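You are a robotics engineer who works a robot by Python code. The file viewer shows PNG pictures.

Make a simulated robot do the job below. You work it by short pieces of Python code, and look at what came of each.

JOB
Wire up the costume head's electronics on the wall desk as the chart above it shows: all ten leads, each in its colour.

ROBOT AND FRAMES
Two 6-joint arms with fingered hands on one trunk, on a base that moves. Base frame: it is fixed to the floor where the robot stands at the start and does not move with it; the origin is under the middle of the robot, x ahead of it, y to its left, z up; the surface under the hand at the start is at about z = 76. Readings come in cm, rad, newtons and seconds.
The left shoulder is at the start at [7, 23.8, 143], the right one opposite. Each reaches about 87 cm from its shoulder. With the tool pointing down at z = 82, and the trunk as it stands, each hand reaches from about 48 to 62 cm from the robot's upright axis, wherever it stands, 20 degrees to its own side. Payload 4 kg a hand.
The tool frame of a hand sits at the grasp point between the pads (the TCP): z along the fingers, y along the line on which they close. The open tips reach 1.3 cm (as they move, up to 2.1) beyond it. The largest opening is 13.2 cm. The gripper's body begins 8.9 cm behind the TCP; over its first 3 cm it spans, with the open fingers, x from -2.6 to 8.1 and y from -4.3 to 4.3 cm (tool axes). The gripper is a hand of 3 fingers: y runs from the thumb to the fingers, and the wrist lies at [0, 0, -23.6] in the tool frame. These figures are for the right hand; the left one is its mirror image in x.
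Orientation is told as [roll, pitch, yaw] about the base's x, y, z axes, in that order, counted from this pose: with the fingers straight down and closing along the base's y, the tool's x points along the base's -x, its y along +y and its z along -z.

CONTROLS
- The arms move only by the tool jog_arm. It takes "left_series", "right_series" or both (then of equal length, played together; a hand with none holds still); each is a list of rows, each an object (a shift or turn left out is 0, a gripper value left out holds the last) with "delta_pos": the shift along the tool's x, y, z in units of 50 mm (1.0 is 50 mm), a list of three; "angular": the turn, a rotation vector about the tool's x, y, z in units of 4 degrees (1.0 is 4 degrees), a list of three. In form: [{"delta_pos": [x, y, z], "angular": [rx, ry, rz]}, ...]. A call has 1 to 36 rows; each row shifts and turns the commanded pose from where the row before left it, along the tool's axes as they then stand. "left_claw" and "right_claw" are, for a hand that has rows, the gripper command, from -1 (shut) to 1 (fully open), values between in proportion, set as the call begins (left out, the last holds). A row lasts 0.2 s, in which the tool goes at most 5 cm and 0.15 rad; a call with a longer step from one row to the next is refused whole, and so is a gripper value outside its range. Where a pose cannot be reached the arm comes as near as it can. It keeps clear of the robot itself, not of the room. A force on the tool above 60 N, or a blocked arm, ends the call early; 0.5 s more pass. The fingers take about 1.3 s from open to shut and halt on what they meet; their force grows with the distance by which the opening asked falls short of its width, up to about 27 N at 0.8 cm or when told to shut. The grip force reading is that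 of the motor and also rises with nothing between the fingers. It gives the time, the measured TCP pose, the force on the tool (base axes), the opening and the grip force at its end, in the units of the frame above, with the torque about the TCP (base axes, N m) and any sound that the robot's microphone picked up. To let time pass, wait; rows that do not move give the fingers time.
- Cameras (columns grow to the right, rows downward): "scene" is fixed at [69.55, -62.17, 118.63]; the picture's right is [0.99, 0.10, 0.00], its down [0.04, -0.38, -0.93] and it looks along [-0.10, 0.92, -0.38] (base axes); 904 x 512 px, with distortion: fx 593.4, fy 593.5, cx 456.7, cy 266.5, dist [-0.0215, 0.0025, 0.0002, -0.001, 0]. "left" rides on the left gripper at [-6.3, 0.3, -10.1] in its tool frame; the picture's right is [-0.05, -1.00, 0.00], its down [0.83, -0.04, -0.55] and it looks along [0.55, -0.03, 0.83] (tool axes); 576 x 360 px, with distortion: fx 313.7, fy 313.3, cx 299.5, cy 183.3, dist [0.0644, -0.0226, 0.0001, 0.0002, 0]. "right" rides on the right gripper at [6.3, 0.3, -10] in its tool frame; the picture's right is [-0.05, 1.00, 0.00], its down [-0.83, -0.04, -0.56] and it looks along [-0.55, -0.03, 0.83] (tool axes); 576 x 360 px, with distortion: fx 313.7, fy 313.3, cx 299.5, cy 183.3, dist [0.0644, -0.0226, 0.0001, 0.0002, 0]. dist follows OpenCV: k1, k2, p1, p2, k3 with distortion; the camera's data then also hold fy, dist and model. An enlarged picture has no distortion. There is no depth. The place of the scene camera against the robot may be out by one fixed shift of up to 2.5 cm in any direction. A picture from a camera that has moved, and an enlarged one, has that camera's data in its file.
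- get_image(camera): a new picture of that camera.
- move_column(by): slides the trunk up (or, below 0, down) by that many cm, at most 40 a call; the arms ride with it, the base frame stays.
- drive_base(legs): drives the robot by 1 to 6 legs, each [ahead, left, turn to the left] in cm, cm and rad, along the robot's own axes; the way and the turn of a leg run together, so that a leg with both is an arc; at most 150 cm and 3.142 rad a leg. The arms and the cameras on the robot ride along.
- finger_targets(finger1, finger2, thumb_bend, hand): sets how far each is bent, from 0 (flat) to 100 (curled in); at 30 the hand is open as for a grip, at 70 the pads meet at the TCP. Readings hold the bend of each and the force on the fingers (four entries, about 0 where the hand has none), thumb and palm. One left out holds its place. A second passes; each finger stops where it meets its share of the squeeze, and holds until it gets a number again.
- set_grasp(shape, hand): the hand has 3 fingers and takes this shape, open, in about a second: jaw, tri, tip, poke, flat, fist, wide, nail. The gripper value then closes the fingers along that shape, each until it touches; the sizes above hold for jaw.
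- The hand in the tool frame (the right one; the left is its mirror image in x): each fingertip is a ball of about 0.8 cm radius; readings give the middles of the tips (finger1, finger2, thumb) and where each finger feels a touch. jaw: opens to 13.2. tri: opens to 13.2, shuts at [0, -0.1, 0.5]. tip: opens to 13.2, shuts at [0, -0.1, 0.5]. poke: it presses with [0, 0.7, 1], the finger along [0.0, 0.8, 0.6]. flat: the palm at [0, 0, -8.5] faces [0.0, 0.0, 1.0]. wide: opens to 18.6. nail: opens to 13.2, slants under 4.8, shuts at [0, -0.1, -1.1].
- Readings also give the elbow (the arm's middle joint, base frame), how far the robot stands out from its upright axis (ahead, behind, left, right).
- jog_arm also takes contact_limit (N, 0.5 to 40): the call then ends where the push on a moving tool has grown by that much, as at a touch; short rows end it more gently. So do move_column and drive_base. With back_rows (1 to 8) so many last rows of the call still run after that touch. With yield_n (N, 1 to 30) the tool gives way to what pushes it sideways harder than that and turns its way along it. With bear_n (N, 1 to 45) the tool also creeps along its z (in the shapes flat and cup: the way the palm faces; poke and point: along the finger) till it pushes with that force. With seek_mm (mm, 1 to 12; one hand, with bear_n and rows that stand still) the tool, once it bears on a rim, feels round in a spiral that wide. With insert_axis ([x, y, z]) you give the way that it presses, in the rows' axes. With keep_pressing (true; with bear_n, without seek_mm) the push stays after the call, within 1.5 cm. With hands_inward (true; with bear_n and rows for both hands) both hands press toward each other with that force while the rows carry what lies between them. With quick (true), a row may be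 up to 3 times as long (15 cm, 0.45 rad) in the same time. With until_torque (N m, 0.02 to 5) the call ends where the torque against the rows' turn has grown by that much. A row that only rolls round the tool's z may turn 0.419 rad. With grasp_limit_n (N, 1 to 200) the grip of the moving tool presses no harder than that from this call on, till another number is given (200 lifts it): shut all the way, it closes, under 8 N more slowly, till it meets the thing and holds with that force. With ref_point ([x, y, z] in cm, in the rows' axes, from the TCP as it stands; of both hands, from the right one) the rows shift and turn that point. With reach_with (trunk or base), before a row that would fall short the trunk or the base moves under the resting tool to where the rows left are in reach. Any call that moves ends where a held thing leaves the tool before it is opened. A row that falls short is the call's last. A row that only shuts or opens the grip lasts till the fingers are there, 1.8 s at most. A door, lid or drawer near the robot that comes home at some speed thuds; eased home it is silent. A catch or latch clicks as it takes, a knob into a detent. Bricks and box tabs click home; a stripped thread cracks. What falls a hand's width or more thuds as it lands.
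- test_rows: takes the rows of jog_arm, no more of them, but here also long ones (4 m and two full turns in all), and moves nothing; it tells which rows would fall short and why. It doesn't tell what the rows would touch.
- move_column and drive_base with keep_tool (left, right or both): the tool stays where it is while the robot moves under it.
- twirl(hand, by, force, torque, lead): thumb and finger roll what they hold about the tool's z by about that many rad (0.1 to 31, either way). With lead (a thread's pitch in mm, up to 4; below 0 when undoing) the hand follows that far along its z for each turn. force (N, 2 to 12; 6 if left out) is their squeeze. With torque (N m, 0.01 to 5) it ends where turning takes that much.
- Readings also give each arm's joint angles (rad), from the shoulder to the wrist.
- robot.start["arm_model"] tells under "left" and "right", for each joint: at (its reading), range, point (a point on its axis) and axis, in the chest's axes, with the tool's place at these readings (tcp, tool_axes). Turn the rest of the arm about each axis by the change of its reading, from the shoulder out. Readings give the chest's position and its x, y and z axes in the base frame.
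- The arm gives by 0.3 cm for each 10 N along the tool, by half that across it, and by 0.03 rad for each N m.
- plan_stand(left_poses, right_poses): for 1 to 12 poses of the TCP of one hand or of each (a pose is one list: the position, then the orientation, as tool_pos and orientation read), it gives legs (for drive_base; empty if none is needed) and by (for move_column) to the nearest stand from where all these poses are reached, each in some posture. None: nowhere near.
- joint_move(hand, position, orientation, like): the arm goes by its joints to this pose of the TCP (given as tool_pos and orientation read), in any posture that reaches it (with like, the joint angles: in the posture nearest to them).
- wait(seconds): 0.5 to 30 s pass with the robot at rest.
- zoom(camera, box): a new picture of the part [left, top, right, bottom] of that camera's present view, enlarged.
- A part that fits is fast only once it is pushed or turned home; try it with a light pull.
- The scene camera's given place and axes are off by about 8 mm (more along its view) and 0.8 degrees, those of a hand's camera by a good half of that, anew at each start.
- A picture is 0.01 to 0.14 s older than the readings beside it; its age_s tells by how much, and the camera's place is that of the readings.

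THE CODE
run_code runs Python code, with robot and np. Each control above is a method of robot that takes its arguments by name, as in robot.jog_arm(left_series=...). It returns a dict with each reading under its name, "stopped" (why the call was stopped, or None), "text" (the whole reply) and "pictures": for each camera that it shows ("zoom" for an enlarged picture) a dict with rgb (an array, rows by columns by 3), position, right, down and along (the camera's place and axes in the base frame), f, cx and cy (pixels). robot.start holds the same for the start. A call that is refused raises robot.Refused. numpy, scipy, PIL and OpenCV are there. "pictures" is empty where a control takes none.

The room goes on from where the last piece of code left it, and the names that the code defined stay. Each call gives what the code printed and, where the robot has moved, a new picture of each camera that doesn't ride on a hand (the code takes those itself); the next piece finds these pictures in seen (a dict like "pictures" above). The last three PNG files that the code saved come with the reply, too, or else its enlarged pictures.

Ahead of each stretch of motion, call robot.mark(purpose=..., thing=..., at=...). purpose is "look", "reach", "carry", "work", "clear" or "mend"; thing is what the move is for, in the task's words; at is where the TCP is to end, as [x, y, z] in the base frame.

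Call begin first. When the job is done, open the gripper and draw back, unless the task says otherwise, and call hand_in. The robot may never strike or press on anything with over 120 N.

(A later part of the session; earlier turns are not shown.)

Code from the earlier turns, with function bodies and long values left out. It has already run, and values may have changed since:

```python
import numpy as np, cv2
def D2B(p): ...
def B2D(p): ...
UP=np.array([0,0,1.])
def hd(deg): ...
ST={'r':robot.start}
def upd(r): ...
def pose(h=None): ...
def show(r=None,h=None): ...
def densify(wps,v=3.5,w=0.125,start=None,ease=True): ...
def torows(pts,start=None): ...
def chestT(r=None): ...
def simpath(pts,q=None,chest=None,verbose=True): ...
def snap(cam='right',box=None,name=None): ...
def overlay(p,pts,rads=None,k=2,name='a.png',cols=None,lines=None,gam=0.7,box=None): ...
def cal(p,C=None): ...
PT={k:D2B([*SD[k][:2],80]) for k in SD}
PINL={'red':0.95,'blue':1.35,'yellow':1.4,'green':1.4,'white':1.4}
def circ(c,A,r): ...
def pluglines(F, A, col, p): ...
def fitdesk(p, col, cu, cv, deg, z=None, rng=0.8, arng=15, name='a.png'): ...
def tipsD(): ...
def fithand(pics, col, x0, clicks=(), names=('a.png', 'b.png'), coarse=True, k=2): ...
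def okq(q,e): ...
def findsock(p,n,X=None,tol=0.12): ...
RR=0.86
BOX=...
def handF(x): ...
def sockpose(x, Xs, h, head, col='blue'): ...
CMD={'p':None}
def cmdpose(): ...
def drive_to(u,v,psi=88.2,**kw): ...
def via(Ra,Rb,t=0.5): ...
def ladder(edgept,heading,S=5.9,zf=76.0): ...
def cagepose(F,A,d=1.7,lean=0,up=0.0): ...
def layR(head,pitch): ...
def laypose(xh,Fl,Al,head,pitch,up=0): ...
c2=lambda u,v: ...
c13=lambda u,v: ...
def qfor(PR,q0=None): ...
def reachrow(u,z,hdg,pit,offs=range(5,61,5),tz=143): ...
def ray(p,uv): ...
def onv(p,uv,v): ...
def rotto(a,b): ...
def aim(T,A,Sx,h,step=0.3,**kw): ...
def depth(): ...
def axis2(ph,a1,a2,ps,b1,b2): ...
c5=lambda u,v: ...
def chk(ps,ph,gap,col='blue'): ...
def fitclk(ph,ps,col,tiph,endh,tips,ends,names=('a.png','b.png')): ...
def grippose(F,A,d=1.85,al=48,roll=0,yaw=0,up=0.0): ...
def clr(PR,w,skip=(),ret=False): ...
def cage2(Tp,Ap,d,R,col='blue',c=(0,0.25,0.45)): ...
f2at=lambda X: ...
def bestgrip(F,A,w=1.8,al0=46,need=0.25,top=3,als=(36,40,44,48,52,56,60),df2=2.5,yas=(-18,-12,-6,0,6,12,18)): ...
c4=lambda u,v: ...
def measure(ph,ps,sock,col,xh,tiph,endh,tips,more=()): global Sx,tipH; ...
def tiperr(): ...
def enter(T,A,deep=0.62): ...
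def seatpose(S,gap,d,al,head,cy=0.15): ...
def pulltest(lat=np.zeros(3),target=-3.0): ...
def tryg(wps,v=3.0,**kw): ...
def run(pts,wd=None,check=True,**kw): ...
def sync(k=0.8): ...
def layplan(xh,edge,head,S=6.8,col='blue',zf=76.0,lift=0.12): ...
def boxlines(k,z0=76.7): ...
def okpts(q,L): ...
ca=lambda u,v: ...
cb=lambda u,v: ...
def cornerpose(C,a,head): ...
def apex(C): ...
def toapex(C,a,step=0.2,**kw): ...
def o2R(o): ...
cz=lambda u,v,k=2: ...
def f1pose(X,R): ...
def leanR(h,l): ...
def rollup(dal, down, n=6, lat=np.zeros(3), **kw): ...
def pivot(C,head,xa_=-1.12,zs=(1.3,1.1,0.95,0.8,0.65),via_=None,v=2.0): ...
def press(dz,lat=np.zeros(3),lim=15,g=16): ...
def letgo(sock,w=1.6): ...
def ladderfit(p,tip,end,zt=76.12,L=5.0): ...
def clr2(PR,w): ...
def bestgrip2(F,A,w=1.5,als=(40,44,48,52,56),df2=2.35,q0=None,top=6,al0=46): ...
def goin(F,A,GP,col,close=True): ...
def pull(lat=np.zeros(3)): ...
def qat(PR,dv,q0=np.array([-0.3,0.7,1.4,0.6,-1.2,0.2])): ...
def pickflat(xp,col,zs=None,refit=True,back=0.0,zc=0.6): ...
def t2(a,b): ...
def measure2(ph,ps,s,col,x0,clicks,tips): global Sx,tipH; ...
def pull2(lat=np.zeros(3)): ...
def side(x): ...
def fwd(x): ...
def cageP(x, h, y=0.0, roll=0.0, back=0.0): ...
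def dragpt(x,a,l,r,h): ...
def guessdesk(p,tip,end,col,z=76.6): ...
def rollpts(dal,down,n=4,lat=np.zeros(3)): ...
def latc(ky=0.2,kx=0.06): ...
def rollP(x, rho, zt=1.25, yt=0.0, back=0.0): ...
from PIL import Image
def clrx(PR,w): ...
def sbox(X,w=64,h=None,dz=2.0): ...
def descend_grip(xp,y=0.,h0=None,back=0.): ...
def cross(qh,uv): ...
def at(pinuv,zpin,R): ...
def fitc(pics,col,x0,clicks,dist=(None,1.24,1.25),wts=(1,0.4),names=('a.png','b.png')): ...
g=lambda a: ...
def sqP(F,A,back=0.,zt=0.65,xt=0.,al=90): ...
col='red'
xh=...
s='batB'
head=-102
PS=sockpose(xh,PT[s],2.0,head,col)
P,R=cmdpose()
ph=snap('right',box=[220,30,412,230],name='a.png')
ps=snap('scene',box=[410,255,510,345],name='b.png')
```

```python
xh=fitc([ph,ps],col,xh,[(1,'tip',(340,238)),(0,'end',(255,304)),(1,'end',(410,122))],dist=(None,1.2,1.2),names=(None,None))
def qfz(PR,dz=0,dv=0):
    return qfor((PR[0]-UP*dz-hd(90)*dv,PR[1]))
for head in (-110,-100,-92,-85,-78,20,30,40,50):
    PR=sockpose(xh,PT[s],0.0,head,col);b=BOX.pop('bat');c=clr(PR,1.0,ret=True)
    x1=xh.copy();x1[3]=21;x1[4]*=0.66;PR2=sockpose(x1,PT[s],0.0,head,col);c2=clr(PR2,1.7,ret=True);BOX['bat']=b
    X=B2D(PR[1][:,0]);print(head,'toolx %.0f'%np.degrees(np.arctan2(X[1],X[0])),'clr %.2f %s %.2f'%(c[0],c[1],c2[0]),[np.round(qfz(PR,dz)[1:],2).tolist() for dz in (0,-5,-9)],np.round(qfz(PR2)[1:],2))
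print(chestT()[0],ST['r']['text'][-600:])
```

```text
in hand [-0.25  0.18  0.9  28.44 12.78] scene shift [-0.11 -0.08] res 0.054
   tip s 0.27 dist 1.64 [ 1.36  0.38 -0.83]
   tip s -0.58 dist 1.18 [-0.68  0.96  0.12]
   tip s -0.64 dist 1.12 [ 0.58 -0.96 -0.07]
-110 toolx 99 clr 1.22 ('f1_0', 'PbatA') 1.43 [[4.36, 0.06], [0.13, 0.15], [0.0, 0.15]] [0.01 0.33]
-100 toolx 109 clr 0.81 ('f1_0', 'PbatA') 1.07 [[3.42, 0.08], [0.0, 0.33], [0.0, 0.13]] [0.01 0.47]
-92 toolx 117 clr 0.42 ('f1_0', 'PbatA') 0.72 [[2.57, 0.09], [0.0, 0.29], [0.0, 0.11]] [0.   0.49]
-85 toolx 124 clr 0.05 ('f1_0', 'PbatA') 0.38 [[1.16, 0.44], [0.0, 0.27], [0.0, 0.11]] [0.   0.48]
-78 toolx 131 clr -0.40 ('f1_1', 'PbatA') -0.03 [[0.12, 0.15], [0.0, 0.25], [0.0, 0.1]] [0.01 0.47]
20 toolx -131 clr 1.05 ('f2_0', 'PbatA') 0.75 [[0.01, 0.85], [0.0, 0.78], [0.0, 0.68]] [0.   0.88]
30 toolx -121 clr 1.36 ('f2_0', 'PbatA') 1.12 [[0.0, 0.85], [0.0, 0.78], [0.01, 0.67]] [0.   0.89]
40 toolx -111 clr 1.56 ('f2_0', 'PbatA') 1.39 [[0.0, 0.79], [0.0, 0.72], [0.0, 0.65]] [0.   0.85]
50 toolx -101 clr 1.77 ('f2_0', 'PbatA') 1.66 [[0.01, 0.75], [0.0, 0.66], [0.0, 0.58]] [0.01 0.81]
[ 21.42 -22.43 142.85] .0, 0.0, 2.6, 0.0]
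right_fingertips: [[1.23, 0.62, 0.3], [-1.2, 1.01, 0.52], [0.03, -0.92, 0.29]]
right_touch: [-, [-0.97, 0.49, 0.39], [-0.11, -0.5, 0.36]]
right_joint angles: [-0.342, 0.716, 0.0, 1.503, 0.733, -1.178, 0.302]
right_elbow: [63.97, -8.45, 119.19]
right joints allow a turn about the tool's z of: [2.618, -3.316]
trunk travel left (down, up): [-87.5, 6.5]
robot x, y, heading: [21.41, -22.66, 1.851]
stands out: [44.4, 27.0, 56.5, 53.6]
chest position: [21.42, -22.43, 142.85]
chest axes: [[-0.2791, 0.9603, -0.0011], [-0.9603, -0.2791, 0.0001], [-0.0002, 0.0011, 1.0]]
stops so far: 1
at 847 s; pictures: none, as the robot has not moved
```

```python
for head in (-110,-104):
  for dz in (-3,-4,-5,-6):
    x1=xh.copy();x1[3]=21;x1[4]*=0.66
    print(head,dz,[np.round(qfz(sockpose(x,PT[s],h,head,col),dz)[1:],2).tolist() for x,h in ((xh,3),(xh,2),(xh,0.4),(x1,-0.4))],qfz(sockpose(xh,PT[s],0.4,head,col),dz)[0].round(2))
for dv in (3,5,7):
    print('dv',dv,[np.round(qfz(sockpose(x,PT[s],h,-106,col),0,dv)[1:],2).tolist() for x,h in ((xh,3),(xh,2),(xh,0.4),(x1,-0.4))])
print([(j['range']) for j in robot.start['arm_model']['right']['joints']] if 'joints' in robot.start['arm_model']['right'] else robot.start['arm_model']['right'].keys())
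```

```text
-110 -3 [[0.0, 0.31], [0.13, 0.15], [2.36, 0.34], [0.0, 0.4]] [ 0.61  0.51  0.42  0.35 -1.67  0.91]
-110 -4 [[0.0, 0.24], [0.0, 0.31], [0.62, 0.26], [0.0, 0.36]] [ 0.69  0.52  0.29  0.32 -1.62  0.9 ]
-110 -5 [[0.0, 0.19], [0.0, 0.24], [0.01, 0.23], [0.0, 0.32]] [ 0.72  0.53  0.26  0.3  -1.62  0.9 ]
-110 -6 [[0.0, 0.15], [0.0, 0.19], [0.0, 0.28], [0.0, 0.29]] [ 0.62  0.54  0.46  0.36 -1.72  0.94]
-104 -3 [[0.0, 0.28], [0.01, 0.32], [0.83, 0.27], [0.0, 0.39]] [ 0.67  0.49  0.31  0.26 -1.6   0.83]
-104 -4 [[0.01, 0.22], [0.0, 0.28], [0.08, 0.15], [0.0, 0.35]] [ 0.75  0.5   0.19  0.23 -1.55  0.81]
-104 -5 [[0.0, 0.18], [0.01, 0.22], [0.0, 0.32], [0.0, 0.31]] [ 0.63  0.52  0.43  0.29 -1.68  0.85]
-104 -6 [[0.0, 0.14], [0.0, 0.18], [0.01, 0.26], [0.01, 0.28]] [ 0.58  0.53  0.55  0.33 -1.75  0.88]
dv 3 [[0.0, 0.34], [0.01, 0.31], [1.07, 0.31], [0.0, 0.47]]
dv 5 [[0.0, 0.29], [0.0, 0.33], [0.0, 0.37], [0.01, 0.44]]
dv 7 [[0.0, 0.26], [0.0, 0.3], [0.0, 0.37], [0.0, 0.44]]
dict_keys(['at', 'range', 'point', 'axis', 'slides', 'tcp', 'tool_axes'])
at 847 s; pictures: none, as the robot has not moved
```

```python
r=upd(robot.move_column(by=-5.5,keep_tool='right'));CMD['p']=None;show();print(chestT()[0])
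head=-105
PS=sockpose(xh,PT[s],2.0,head,col)
P,R=cmdpose()
w2=(D2B([63.0,2.2,83.8]),via(R,PS[1],0.4));w3=(PS[0]+UP*0.7+hd(-105)*1.6,via(R,PS[1],0.95))
tryg([w2,w3,PS],v=1.4)
print(ST['r']['right_fingertips'],ST['r'].get('right_touch'))
ph=snap('right',box=[220,30,412,230],name='a.png');sb=sbox(PT[s],84,dz=2.5);ps=snap('scene',box=sb,name='b.png')
```

```text
t 848.2 stop None | D [62.4   0.38 81.17] o [-0.001, 0.002, -0.068] F [-0.6  0.5 -0.7] w 0.42 gf 5.9 ff [0.1, 2.8, 0.1, 0.0, 2.8, 0.0] q [-0.45  0.9   1.7   0.86 -1.2   0.45]
[ 21.37 -22.46 137.49]
sim n 12 err 0.01 marg [0.75 0.95 0.58 2.03 0.14 2.07] maxdq 0.17 min|q5| 1.28 qend [ 0.55  0.54  0.61  0.36 -1.8   0.9 ]
min clr (np.float64(1.5643555434254743), ('f1_0', 'PbatA'))
t 851.1 stop None | D [66.43  7.75 83.49] o [-0.248, -0.483, -1.017] F [-0.1  0.1  0.3] w 0.41 gf 6.2 ff [0.1, 2.9, 0.0, 0.1, 2.9, 0.1] q [ 0.51  0.56  0.67  0.39 -1.81  0.92]
   lag [-0.08 -0.06 -0.03]
[[1.23, 0.62, 0.3], [-1.19, 0.95, 0.38], [0.03, -0.92, 0.29]] [None, [-0.9, 0.5, 0.4], [-0.12, -0.48, 0.4]]
at 851 s; pictures: scene, a.png, b.png
```

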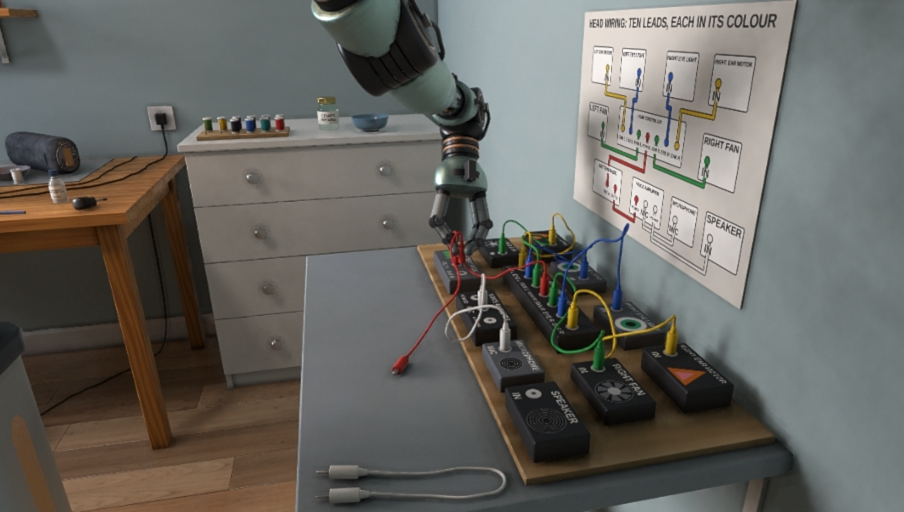

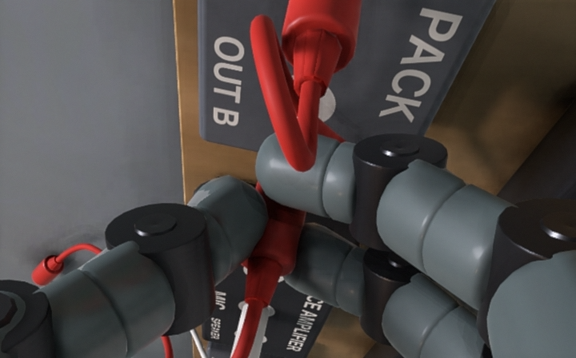

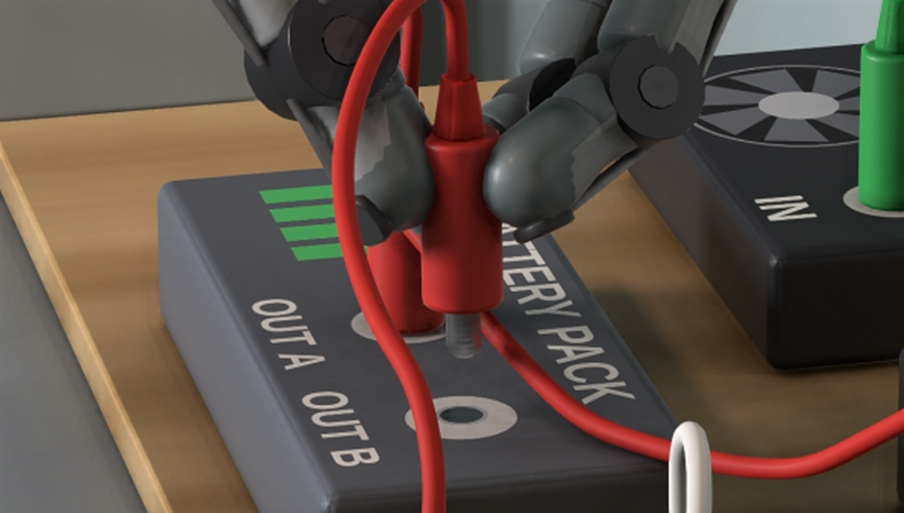

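```python
xh2=fithand([ph,ps],col,xh,clicks=[(1,'tip',(463,355)),(0,'end',(255,304)),(1,'end',(458,78))],names=(None,None),coarse=False)
xh3=fitc([ph,ps],col,xh,[(1,'tip',(463,355)),(0,'end',(255,304)),(1,'end',(458,78))],dist=(None,1.16,1.16),names=(None,None))
P,R=pose()
for x in (xh2,xh3):
    F,A=handF(x);print('tip',B2D(P+R@(F+A*PINL[col])).round(2),B2D(R@A).round(3))
fs2=findsock(ps,s);print('scene sock',fs2 and (fs2[0],B2D(fs2[1])),B2D(PT[s]))
pz=snap('right',box=[290,50,370,120]);q=cal(pz)
overlay(q,[],lines=[circ(PT[s],UP,RR)],name='a.png',k=2,gam=0.55)
F,A=handF(xh2);q=cal(ps);overlay(q,[],lines=pluglines(P+R@F,R@A,col,q)+[circ(PT[s],UP,RR)],name='b.png',k=1.3,gam=0.55)
```

```text
in hand [-0.23  0.26  0.94 30.97 14.3 ] score [np.float64(0.16), np.float64(0.26)] click 0.034
   tip s 0.29 dist 1.61 [ 1.32  0.29 -0.88]
   tip s -0.77 dist 1.05 [-0.57  0.88  0.08]
   tip s -0.70 dist 1.18 [ 0.61 -1.01 -0.07]
in hand [-0.16  0.23  0.86 30.81 13.94] scene shift [0.06 0.06] res 0.028
   tip s 0.32 dist 1.52 [ 1.24  0.31 -0.83]
   tip s -0.74 dist 1.12 [-0.66  0.9   0.13]
   tip s -0.66 dist 1.12 [ 0.52 -0.99 -0.02]
tip [66.66  7.23 80.44] [ 0.025  0.047 -0.999]
tip [66.62  7.31 80.48] [ 0.019  0.043 -0.999]
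scene sock (array([460.59876019, 417.06153313]), array([66.62151072,  7.12391861, 79.47454664])) [66.61298898  7.16372346 79.47454664]
at 851 s; pictures: z.png, a.png, b.png
```

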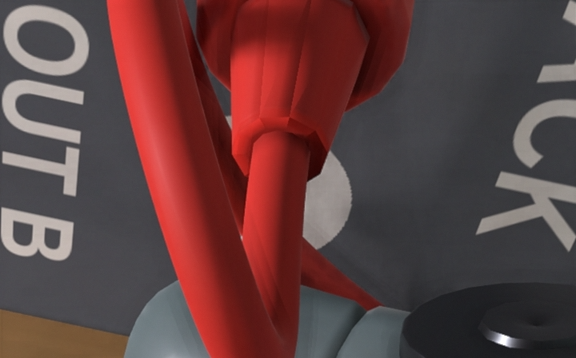

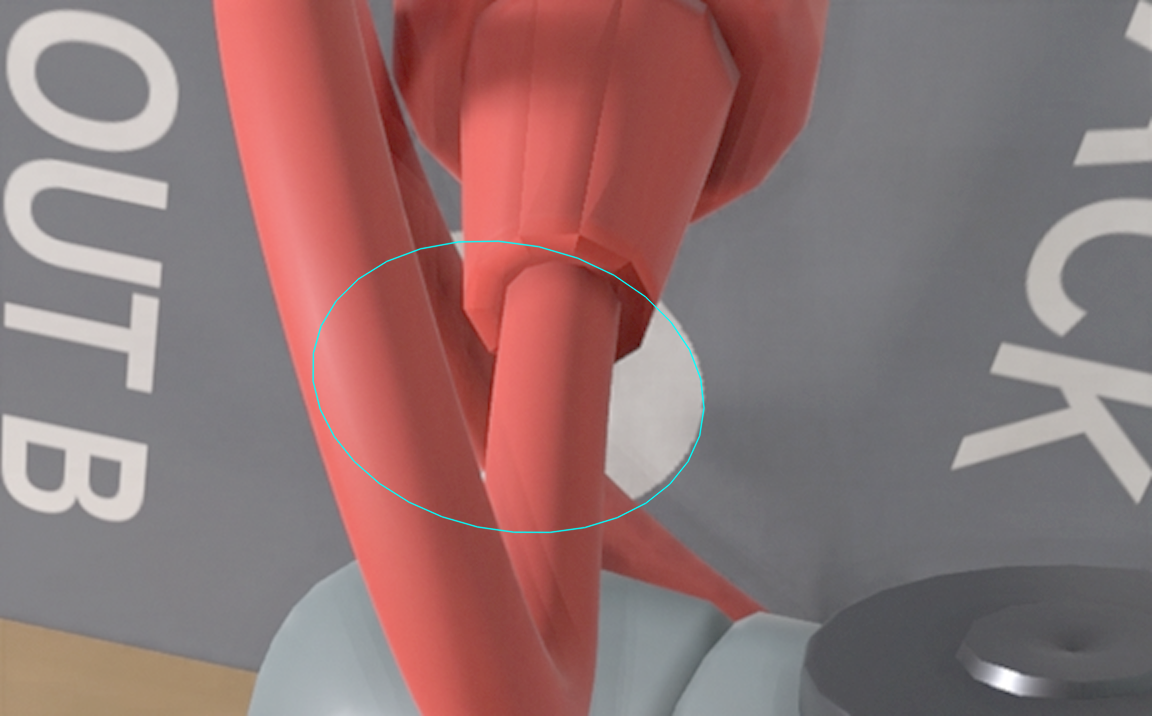

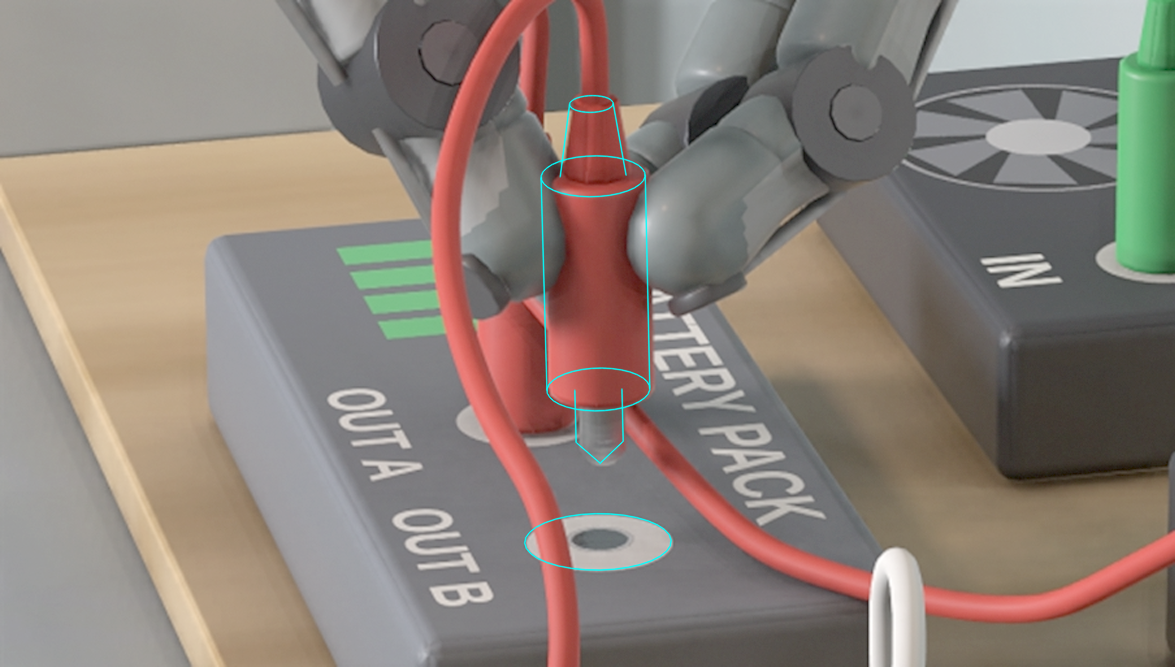

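```python
xh=xh2;Sx=PT[s]+D2B([0.0,0.02,0]);T=D2B([66.65,7.25,80.45]);P,R=pose();tipH=R.T@(T-P);A=R@handF(xh)[1]
robot.mark(purpose='work',thing='red plug into battery OUT B',at=(P-UP*1.9).round(1).tolist())
d=enter(T,A*0.6-UP*0.4,deep=0.45)
ph=snap('right',box=[220,30,412,230]);ps=snap('scene',box=sb);chk(ps,ph,PINL[col]-d,col);print(ST['r']['right_fingertips'],ST['r'].get('right_touch'))
```

```text
t 852.0 stop None | D [66.55  7.88 83.06] o [-0.268, -0.509, -1.004] F [-0.  -0.7 -0.4] w 0.39 gf 5.8 ff [0.4, 3.1, 0.1, 0.0, 3.1, 0.0] q [ 0.61  0.53  0.49  0.32 -1.76  0.87]
   lag [0.08 0.08 0.14]
   tip rel socket [0.13 0.1  0.56]
t 853.8 stop None | D [66.46  7.71 82.18] o [-0.266, -0.51, -1.006] F [ 0.2 -0.6  5. ] w 0.39 gf 6.2 ff [0.0, 4.6, 0.0, 0.0, 4.3, 0.0] q [ 0.67  0.52  0.37  0.28 -1.69  0.85]
   lag [ 0.05 -0.05  0.19]
   tip rel socket [ 0.04 -0.07 -0.32]
[[1.17, 0.54, 0.31], [-1.26, 1.02, 0.51], [-0.04, -0.82, 0.32]] [None, [-0.92, 0.54, 0.48], [-0.23, -0.42, 0.32]]
at 854 s; pictures: scene, z.png, a.png, b.png
```

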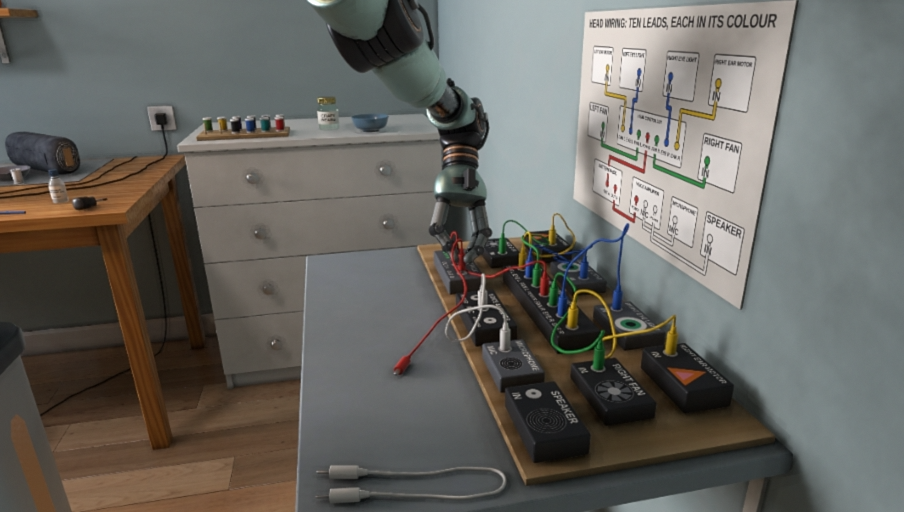

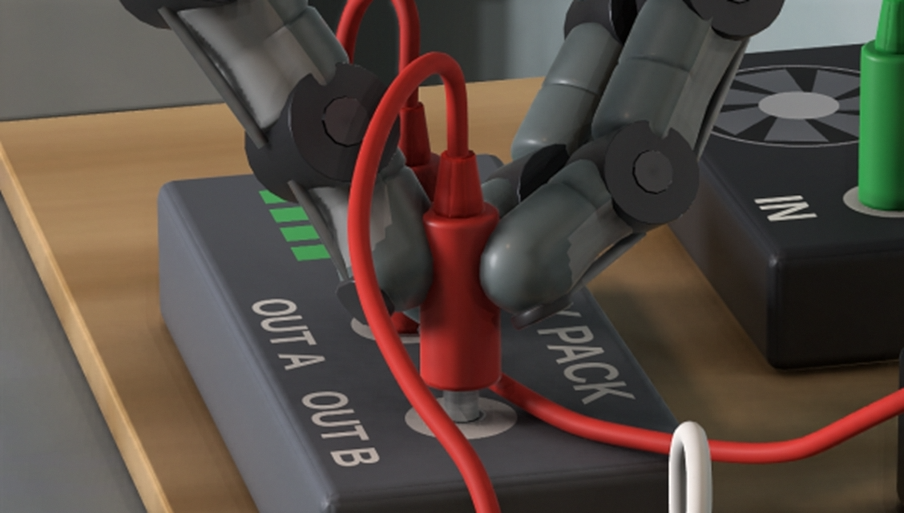

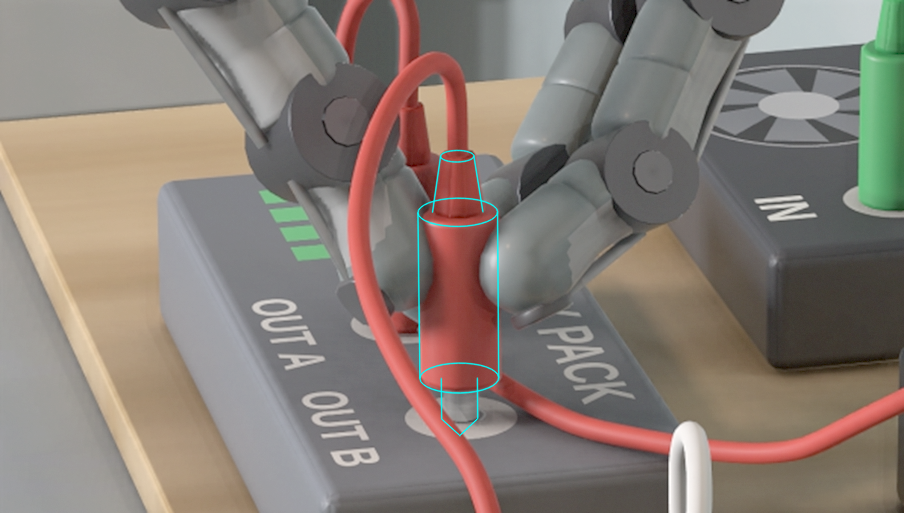

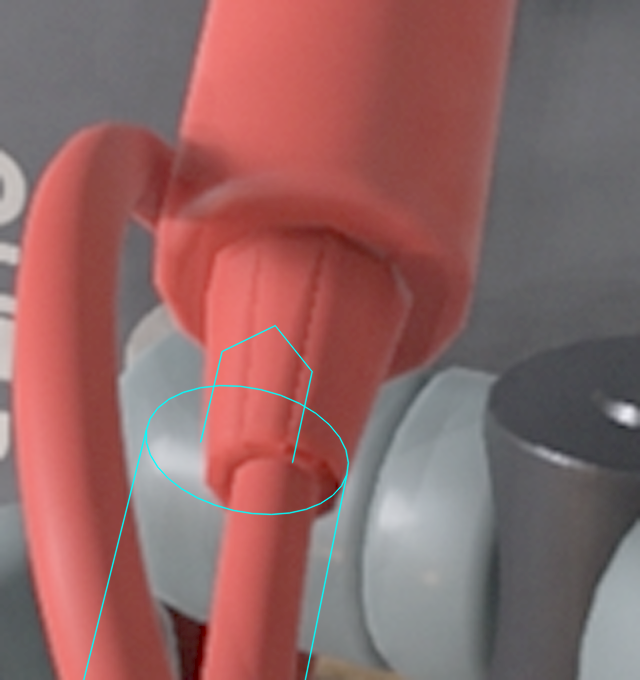

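```python
pts=rollpts(12,0.2,n=4,lat=latc(0.03,0));print(qfor(pts[-1]),qfor((pts[-1][0]-UP*1.2,pts[-1][1])))
run(pts,wd=0,grasp_limit_n=8)
print(ST['r']['right_fingertips'],ST['r'].get('right_touch'),tipsD()[:,2]-Sx[2])
ph=snap('right',box=[220,30,412,230]);ps=snap('scene',box=sb);chk(ps,ph,0.5,col)
```

```text
(array([ 0.30355155,  0.60166047,  0.95120196,  0.54777306, -1.71468923,
        1.01477839]), np.float64(0.00010851059283571706), np.float64(0.2924407748389841)) (array([ 0.3238872 ,  0.58417467,  0.89171323,  0.52431871, -1.6772706 ,
        0.99404067]), np.float64(0.005825286470312163), np.float64(0.3298593988614946))
t 855.0 stop None | D [66.39  7.72 82.11] o [-0.167, -0.324, -1.047] F [-0.3 -1.   4.7] w 0.18 gf 8.4 ff [0.0, 6.5, 0.0, 0.0, 6.3, 0.0] q [ 0.29  0.61  0.97  0.56 -1.72  1.02]
   lag [0.01 0.   0.17]
[[1.22, 0.3, 0.29], [-1.26, 1.02, 0.51], [-0.01, -0.65, 0.29]] [None, [-0.96, 0.58, 0.54], [-0.21, -0.39, 0.38]] [1.92545336 2.39545336 2.46545336]
at 855 s; pictures: scene, z.png, a.png, b.png
```

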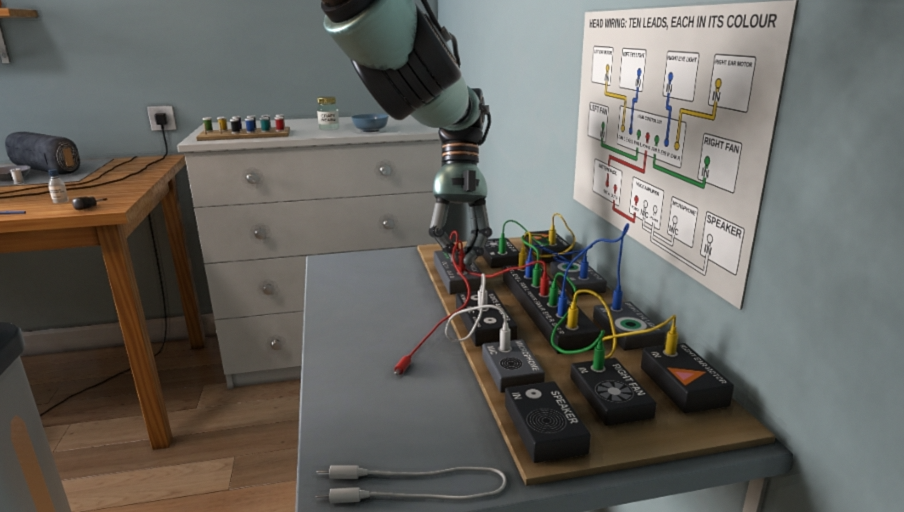

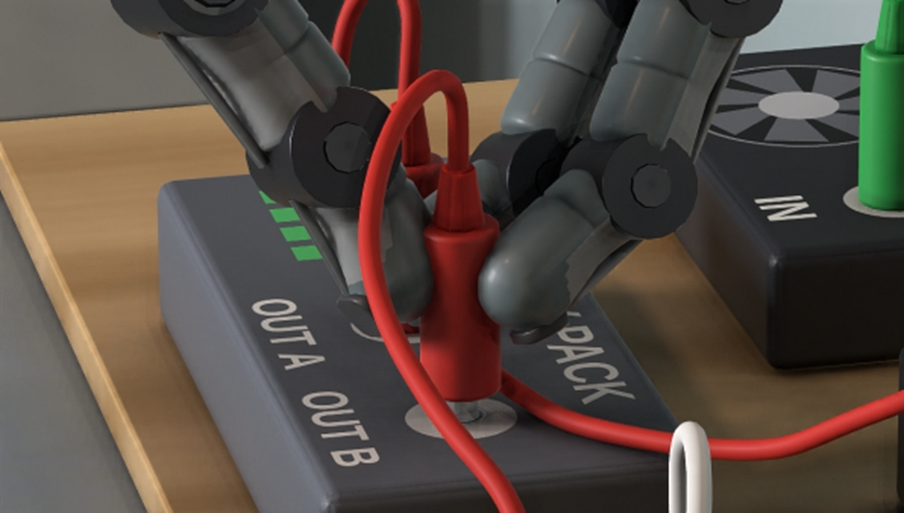

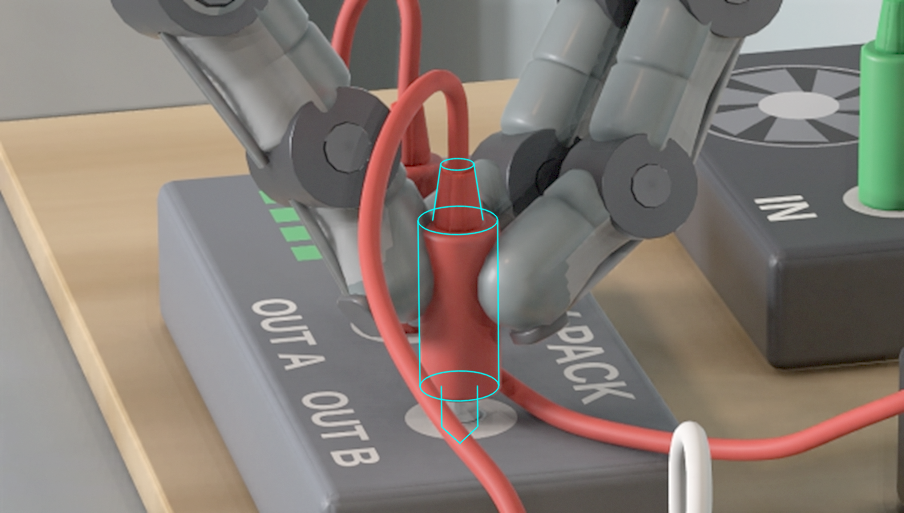

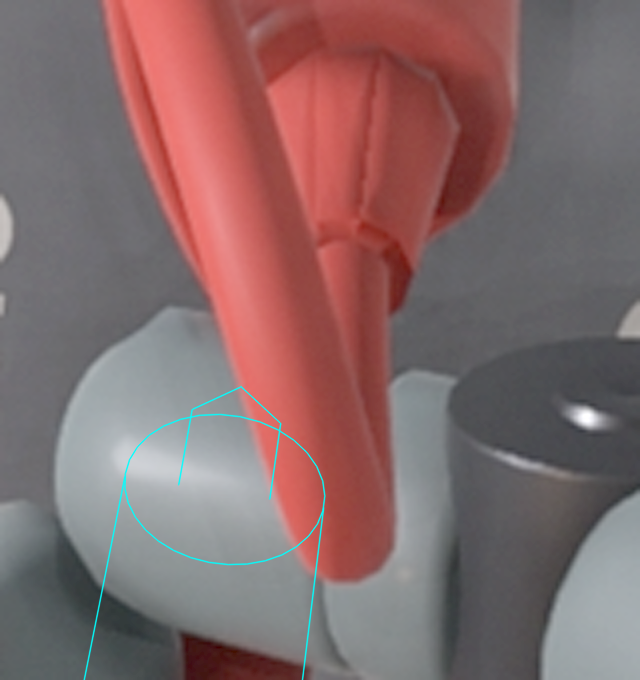

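```python
r=press(1.1,lat=latc(0.14,0)+hd(75)*0.1,lim=16)
ph=snap('right',box=[220,30,412,230]);ps=snap('scene',box=sb);chk(ps,ph,0,col)
```

```text
t 857.1 stop None | D [66.25  7.69 81.59] o [-0.163, -0.327, -1.05] F [ 0.7 -2.8 14. ] w 0.14 gf 16.5 ff [0.0, 15.4, 0.0, 0.0, 15.8, 0.1] q [ 0.31  0.6   0.92  0.54 -1.7   1.  ]
   lag [-0.01 -0.1   0.75]
[[1.24, 0.12, 0.25], [-1.26, 1.02, 0.51], [0.04, -0.62, 0.31]] [None, [-0.93, 0.75, 0.49], [-0.09, -0.28, 0.22]] [1.46545336 1.88545336 1.90545336]
at 857 s; pictures: scene, z.png, a.png, b.png
```

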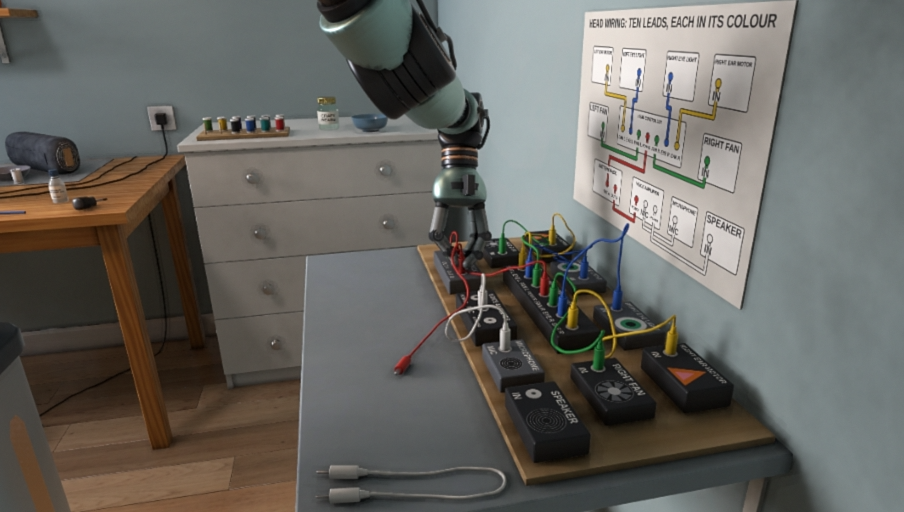

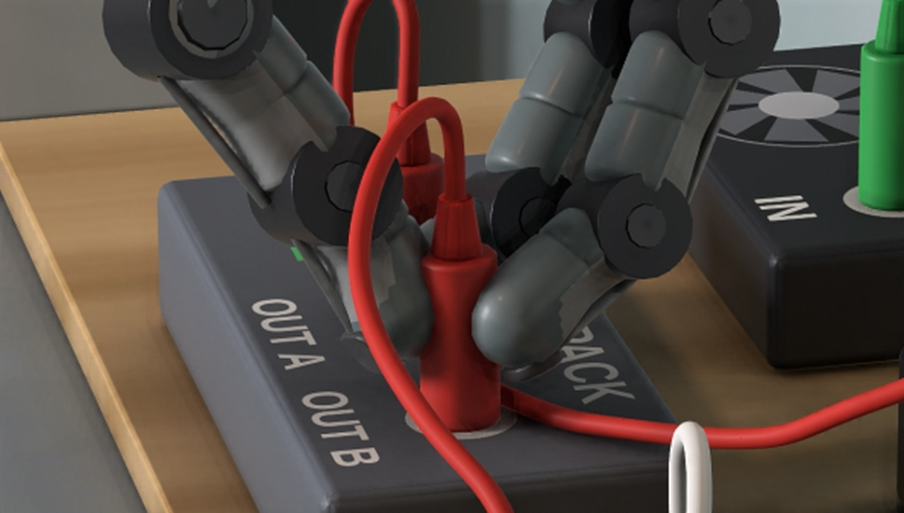

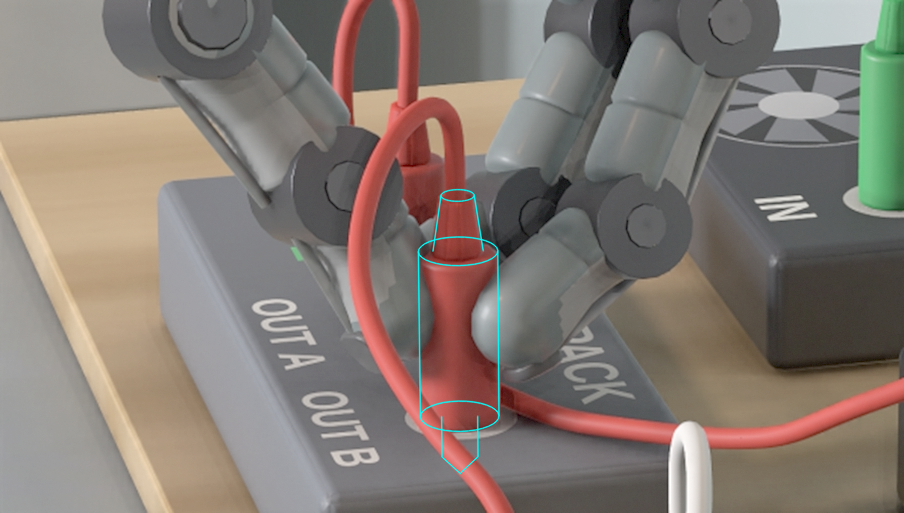

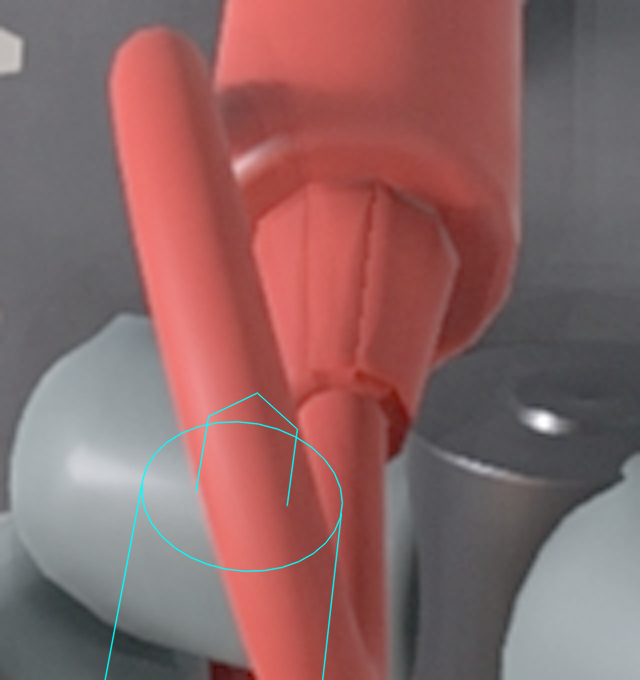

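```python
robot.mark(purpose='work',thing='red plug in battery OUT B: light pull test',at=pose()[0].round(1).tolist())
fz=pull2(-latc(0.08,0));print(fz,ST['r']['right_fingertips'],ST['r'].get('right_touch'))
ps=snap('scene',box=sb);q=cal(ps);overlay(q,[],lines=pluglines(Sx,-UP,col,q),name='a.png',k=1.0,gam=0.55)
pg=snap('scene',box=[360,285,540,387],name='b.png')
```

```text
t 858.3 stop None | D [66.33  7.67 81.88] o [-0.169, -0.321, -1.049] F [ 0.2 -0.2 -4.9] w 0.0 gf 8.8 ff [0.0, 6.4, 0.0, 0.0, 7.5, 0.0] q [ 0.29  0.61  0.97  0.57 -1.72  1.02]
   lag [-0.01 -0.14 -0.07]
-4.9 [[1.25, 0.16, 0.15], [-1.15, 1.07, 0.7], [-0.02, -0.7, 0.28]] [None, [-0.86, 0.72, 0.63], [-0.06, -0.28, 0.31]]
at 858 s; pictures: scene, z.png, a.png, b.png
```

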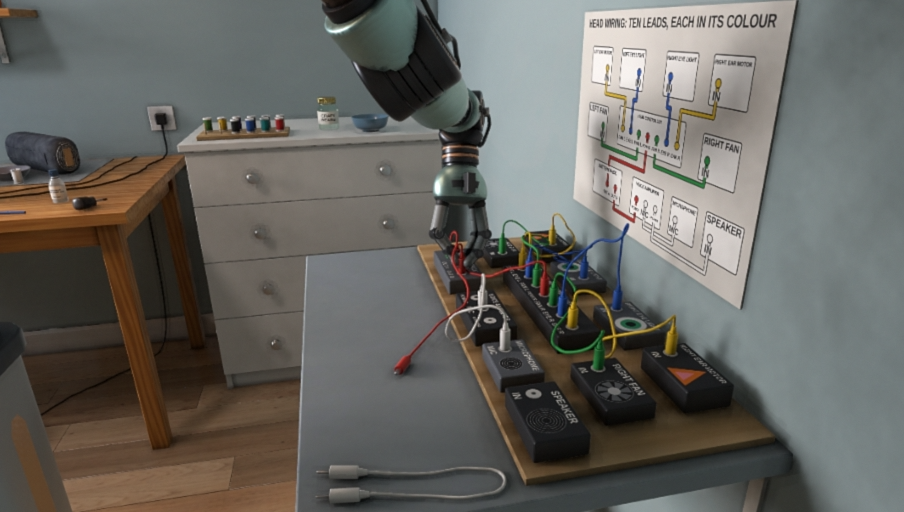

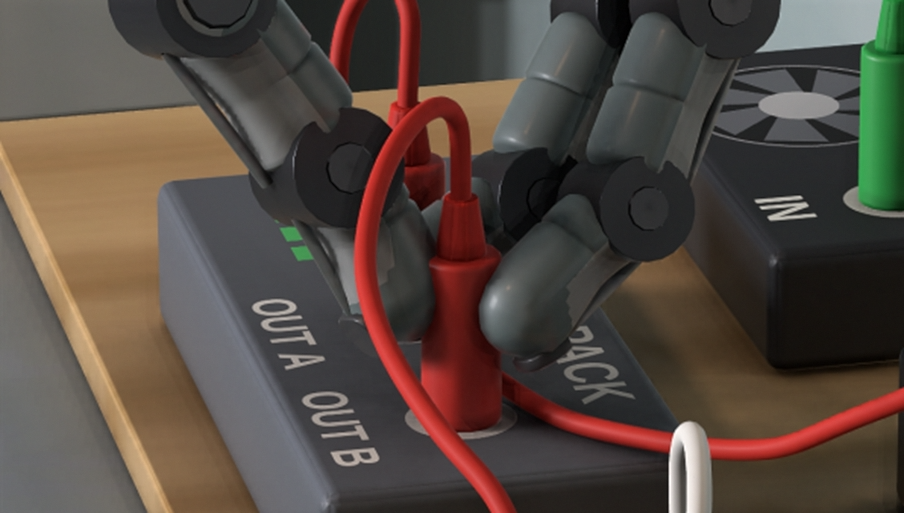

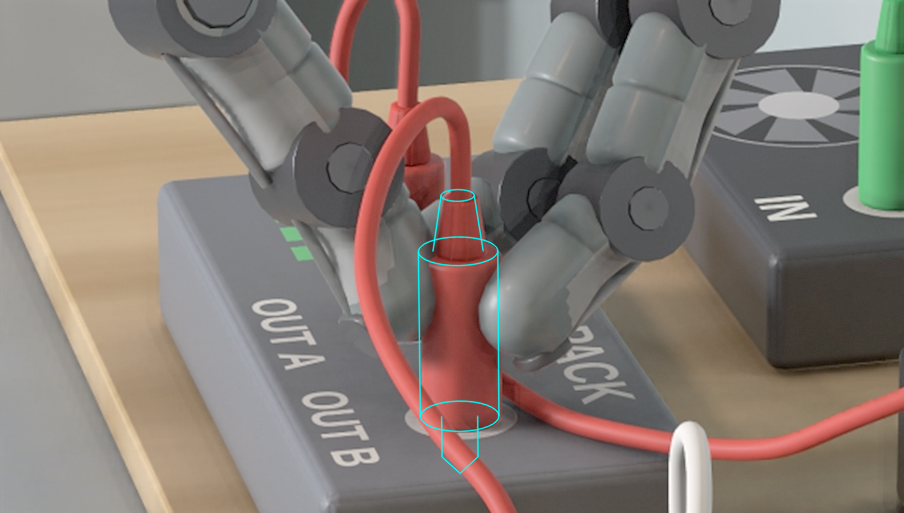

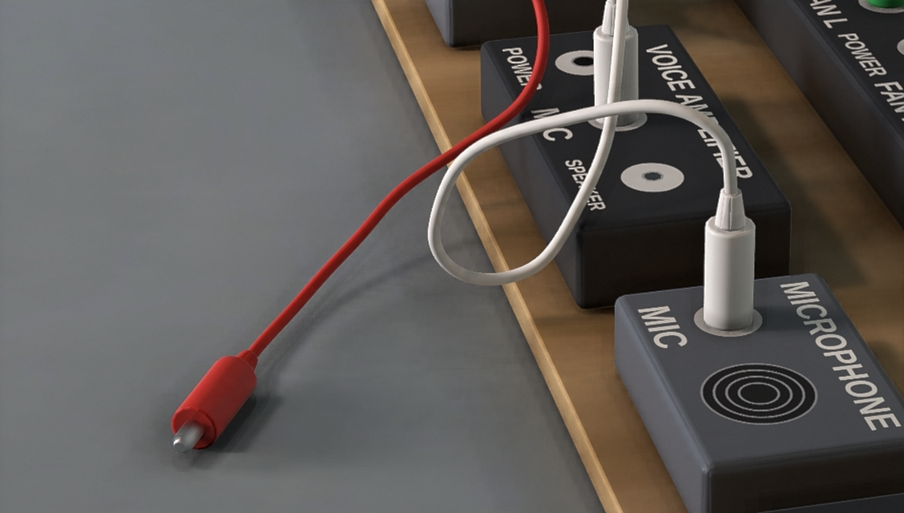

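```python
rb=guessdesk(pg,(180,439),(250,354),'red');rb=fitdesk(pg,'red',*rb,rng=0,arng=0,name=None)
PH=cageP(rb,2.3);P,R=cmdpose();P=P-UP*0.15
wps=[(P+UP*2.5-R[:,2]*0.8,R),(P+UP*5.3-R[:,2]*1.0,via(R,PH[1],0.06)),(D2B([60.5,2,88.3]),via(R,PH[1],0.45)),(D2B([54.8,-10.5,82.5]),via(R,PH[1],0.97)),PH]
pts=densify(wps,3.0,0.125,start=(P,R));q,e,mm,dq=simpath(pts)
print([clr(p_,1.8,ret=True) for p_ in pts[:5]])
print(robot.test_rows(right_series=torows(pts,cmdpose()))['text'][:200])
```

```text
len 4.35
plug centre [ 53.79 -14.01 238.92] score 0.61
sim n 23 err 0.00 marg [0.23 1.03 0.44 2.07 0.13 1.96] maxdq 0.12 min|q5| 0.99 qend [-0.92  0.83  2.    0.57 -0.99 -0.68]
[(np.float64(0.8775145098766031), ('f1_0', 'PbatA')), (np.float64(1.6577684114663829), ('f1_0', 'PbatA')), (np.float64(2.7947124984321654), ('f1_0', 'PbatA')), (np.float64(2.8389185103855334), ('f1_0', 'PbatA')), (np.float64(3.109803949700474), ('f1_0', 'PbatA'))]
every row is in reach
right fingertips at the last pose, as now bent (base frame): [[54.9, 2.1, 78.5], [54.6, 4.7, 78.2], [56.1, 3.1, 78.5]]
at 858 s; pictures: scene
```

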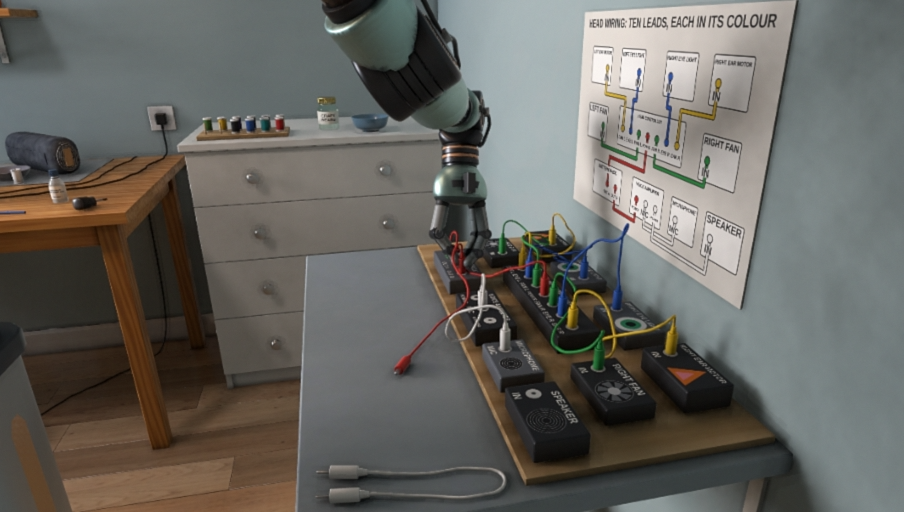

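```python
letgo('batB',w=1.6)
robot.mark(purpose='reach',thing='red lead second plug',at=cageP(rb,0.72)[0].round(1).tolist())
tryg(wps,v=3.0)
p=snap('right');xp=fitdesk(p,'red',*rb,rng=0.5,arng=0,name='a.png')
ps=snap('scene',box=[410,220,560,340],name='b.png')
```

```text
t 859.2 stop None | D [66.34  7.88 81.9 ] o [-0.169, -0.321, -1.049] F [-0.6  0.6  0.7] w 1.69 gf 0.1 ff [0.0, 0.0, 0.0, 0.1, 0.0, 0.1] q [ 0.3   0.61  0.96  0.56 -1.72  1.02]
   lag [0.01 0.08 0.1 ]
sim n 23 err 0.00 marg [0.24 1.02 0.44 2.07 0.14 1.96] maxdq 0.12 min|q5| 0.99 qend [-0.91  0.83  2.    0.57 -0.99 -0.69]
min clr (np.float64(2.2104309258719868), ('thnail', 'desk'))
t 864.3 stop None | D [ 53.72 -14.18  78.82] o [-0.004, -0.002, 1.338] F [-0.1 -0.5  1.2] w 1.61 gf 0.0 ff [0.0, 0.0, 0.0, 0.1, 0.0, 0.0] q [-0.93  0.83  2.    0.56 -0.98 -0.67]
   lag [-0.05 -0.19  0.05]
plug centre [ 53.8  -14.07 239.23] score 0.58
at 864 s; pictures: scene, a.png, b.png
```

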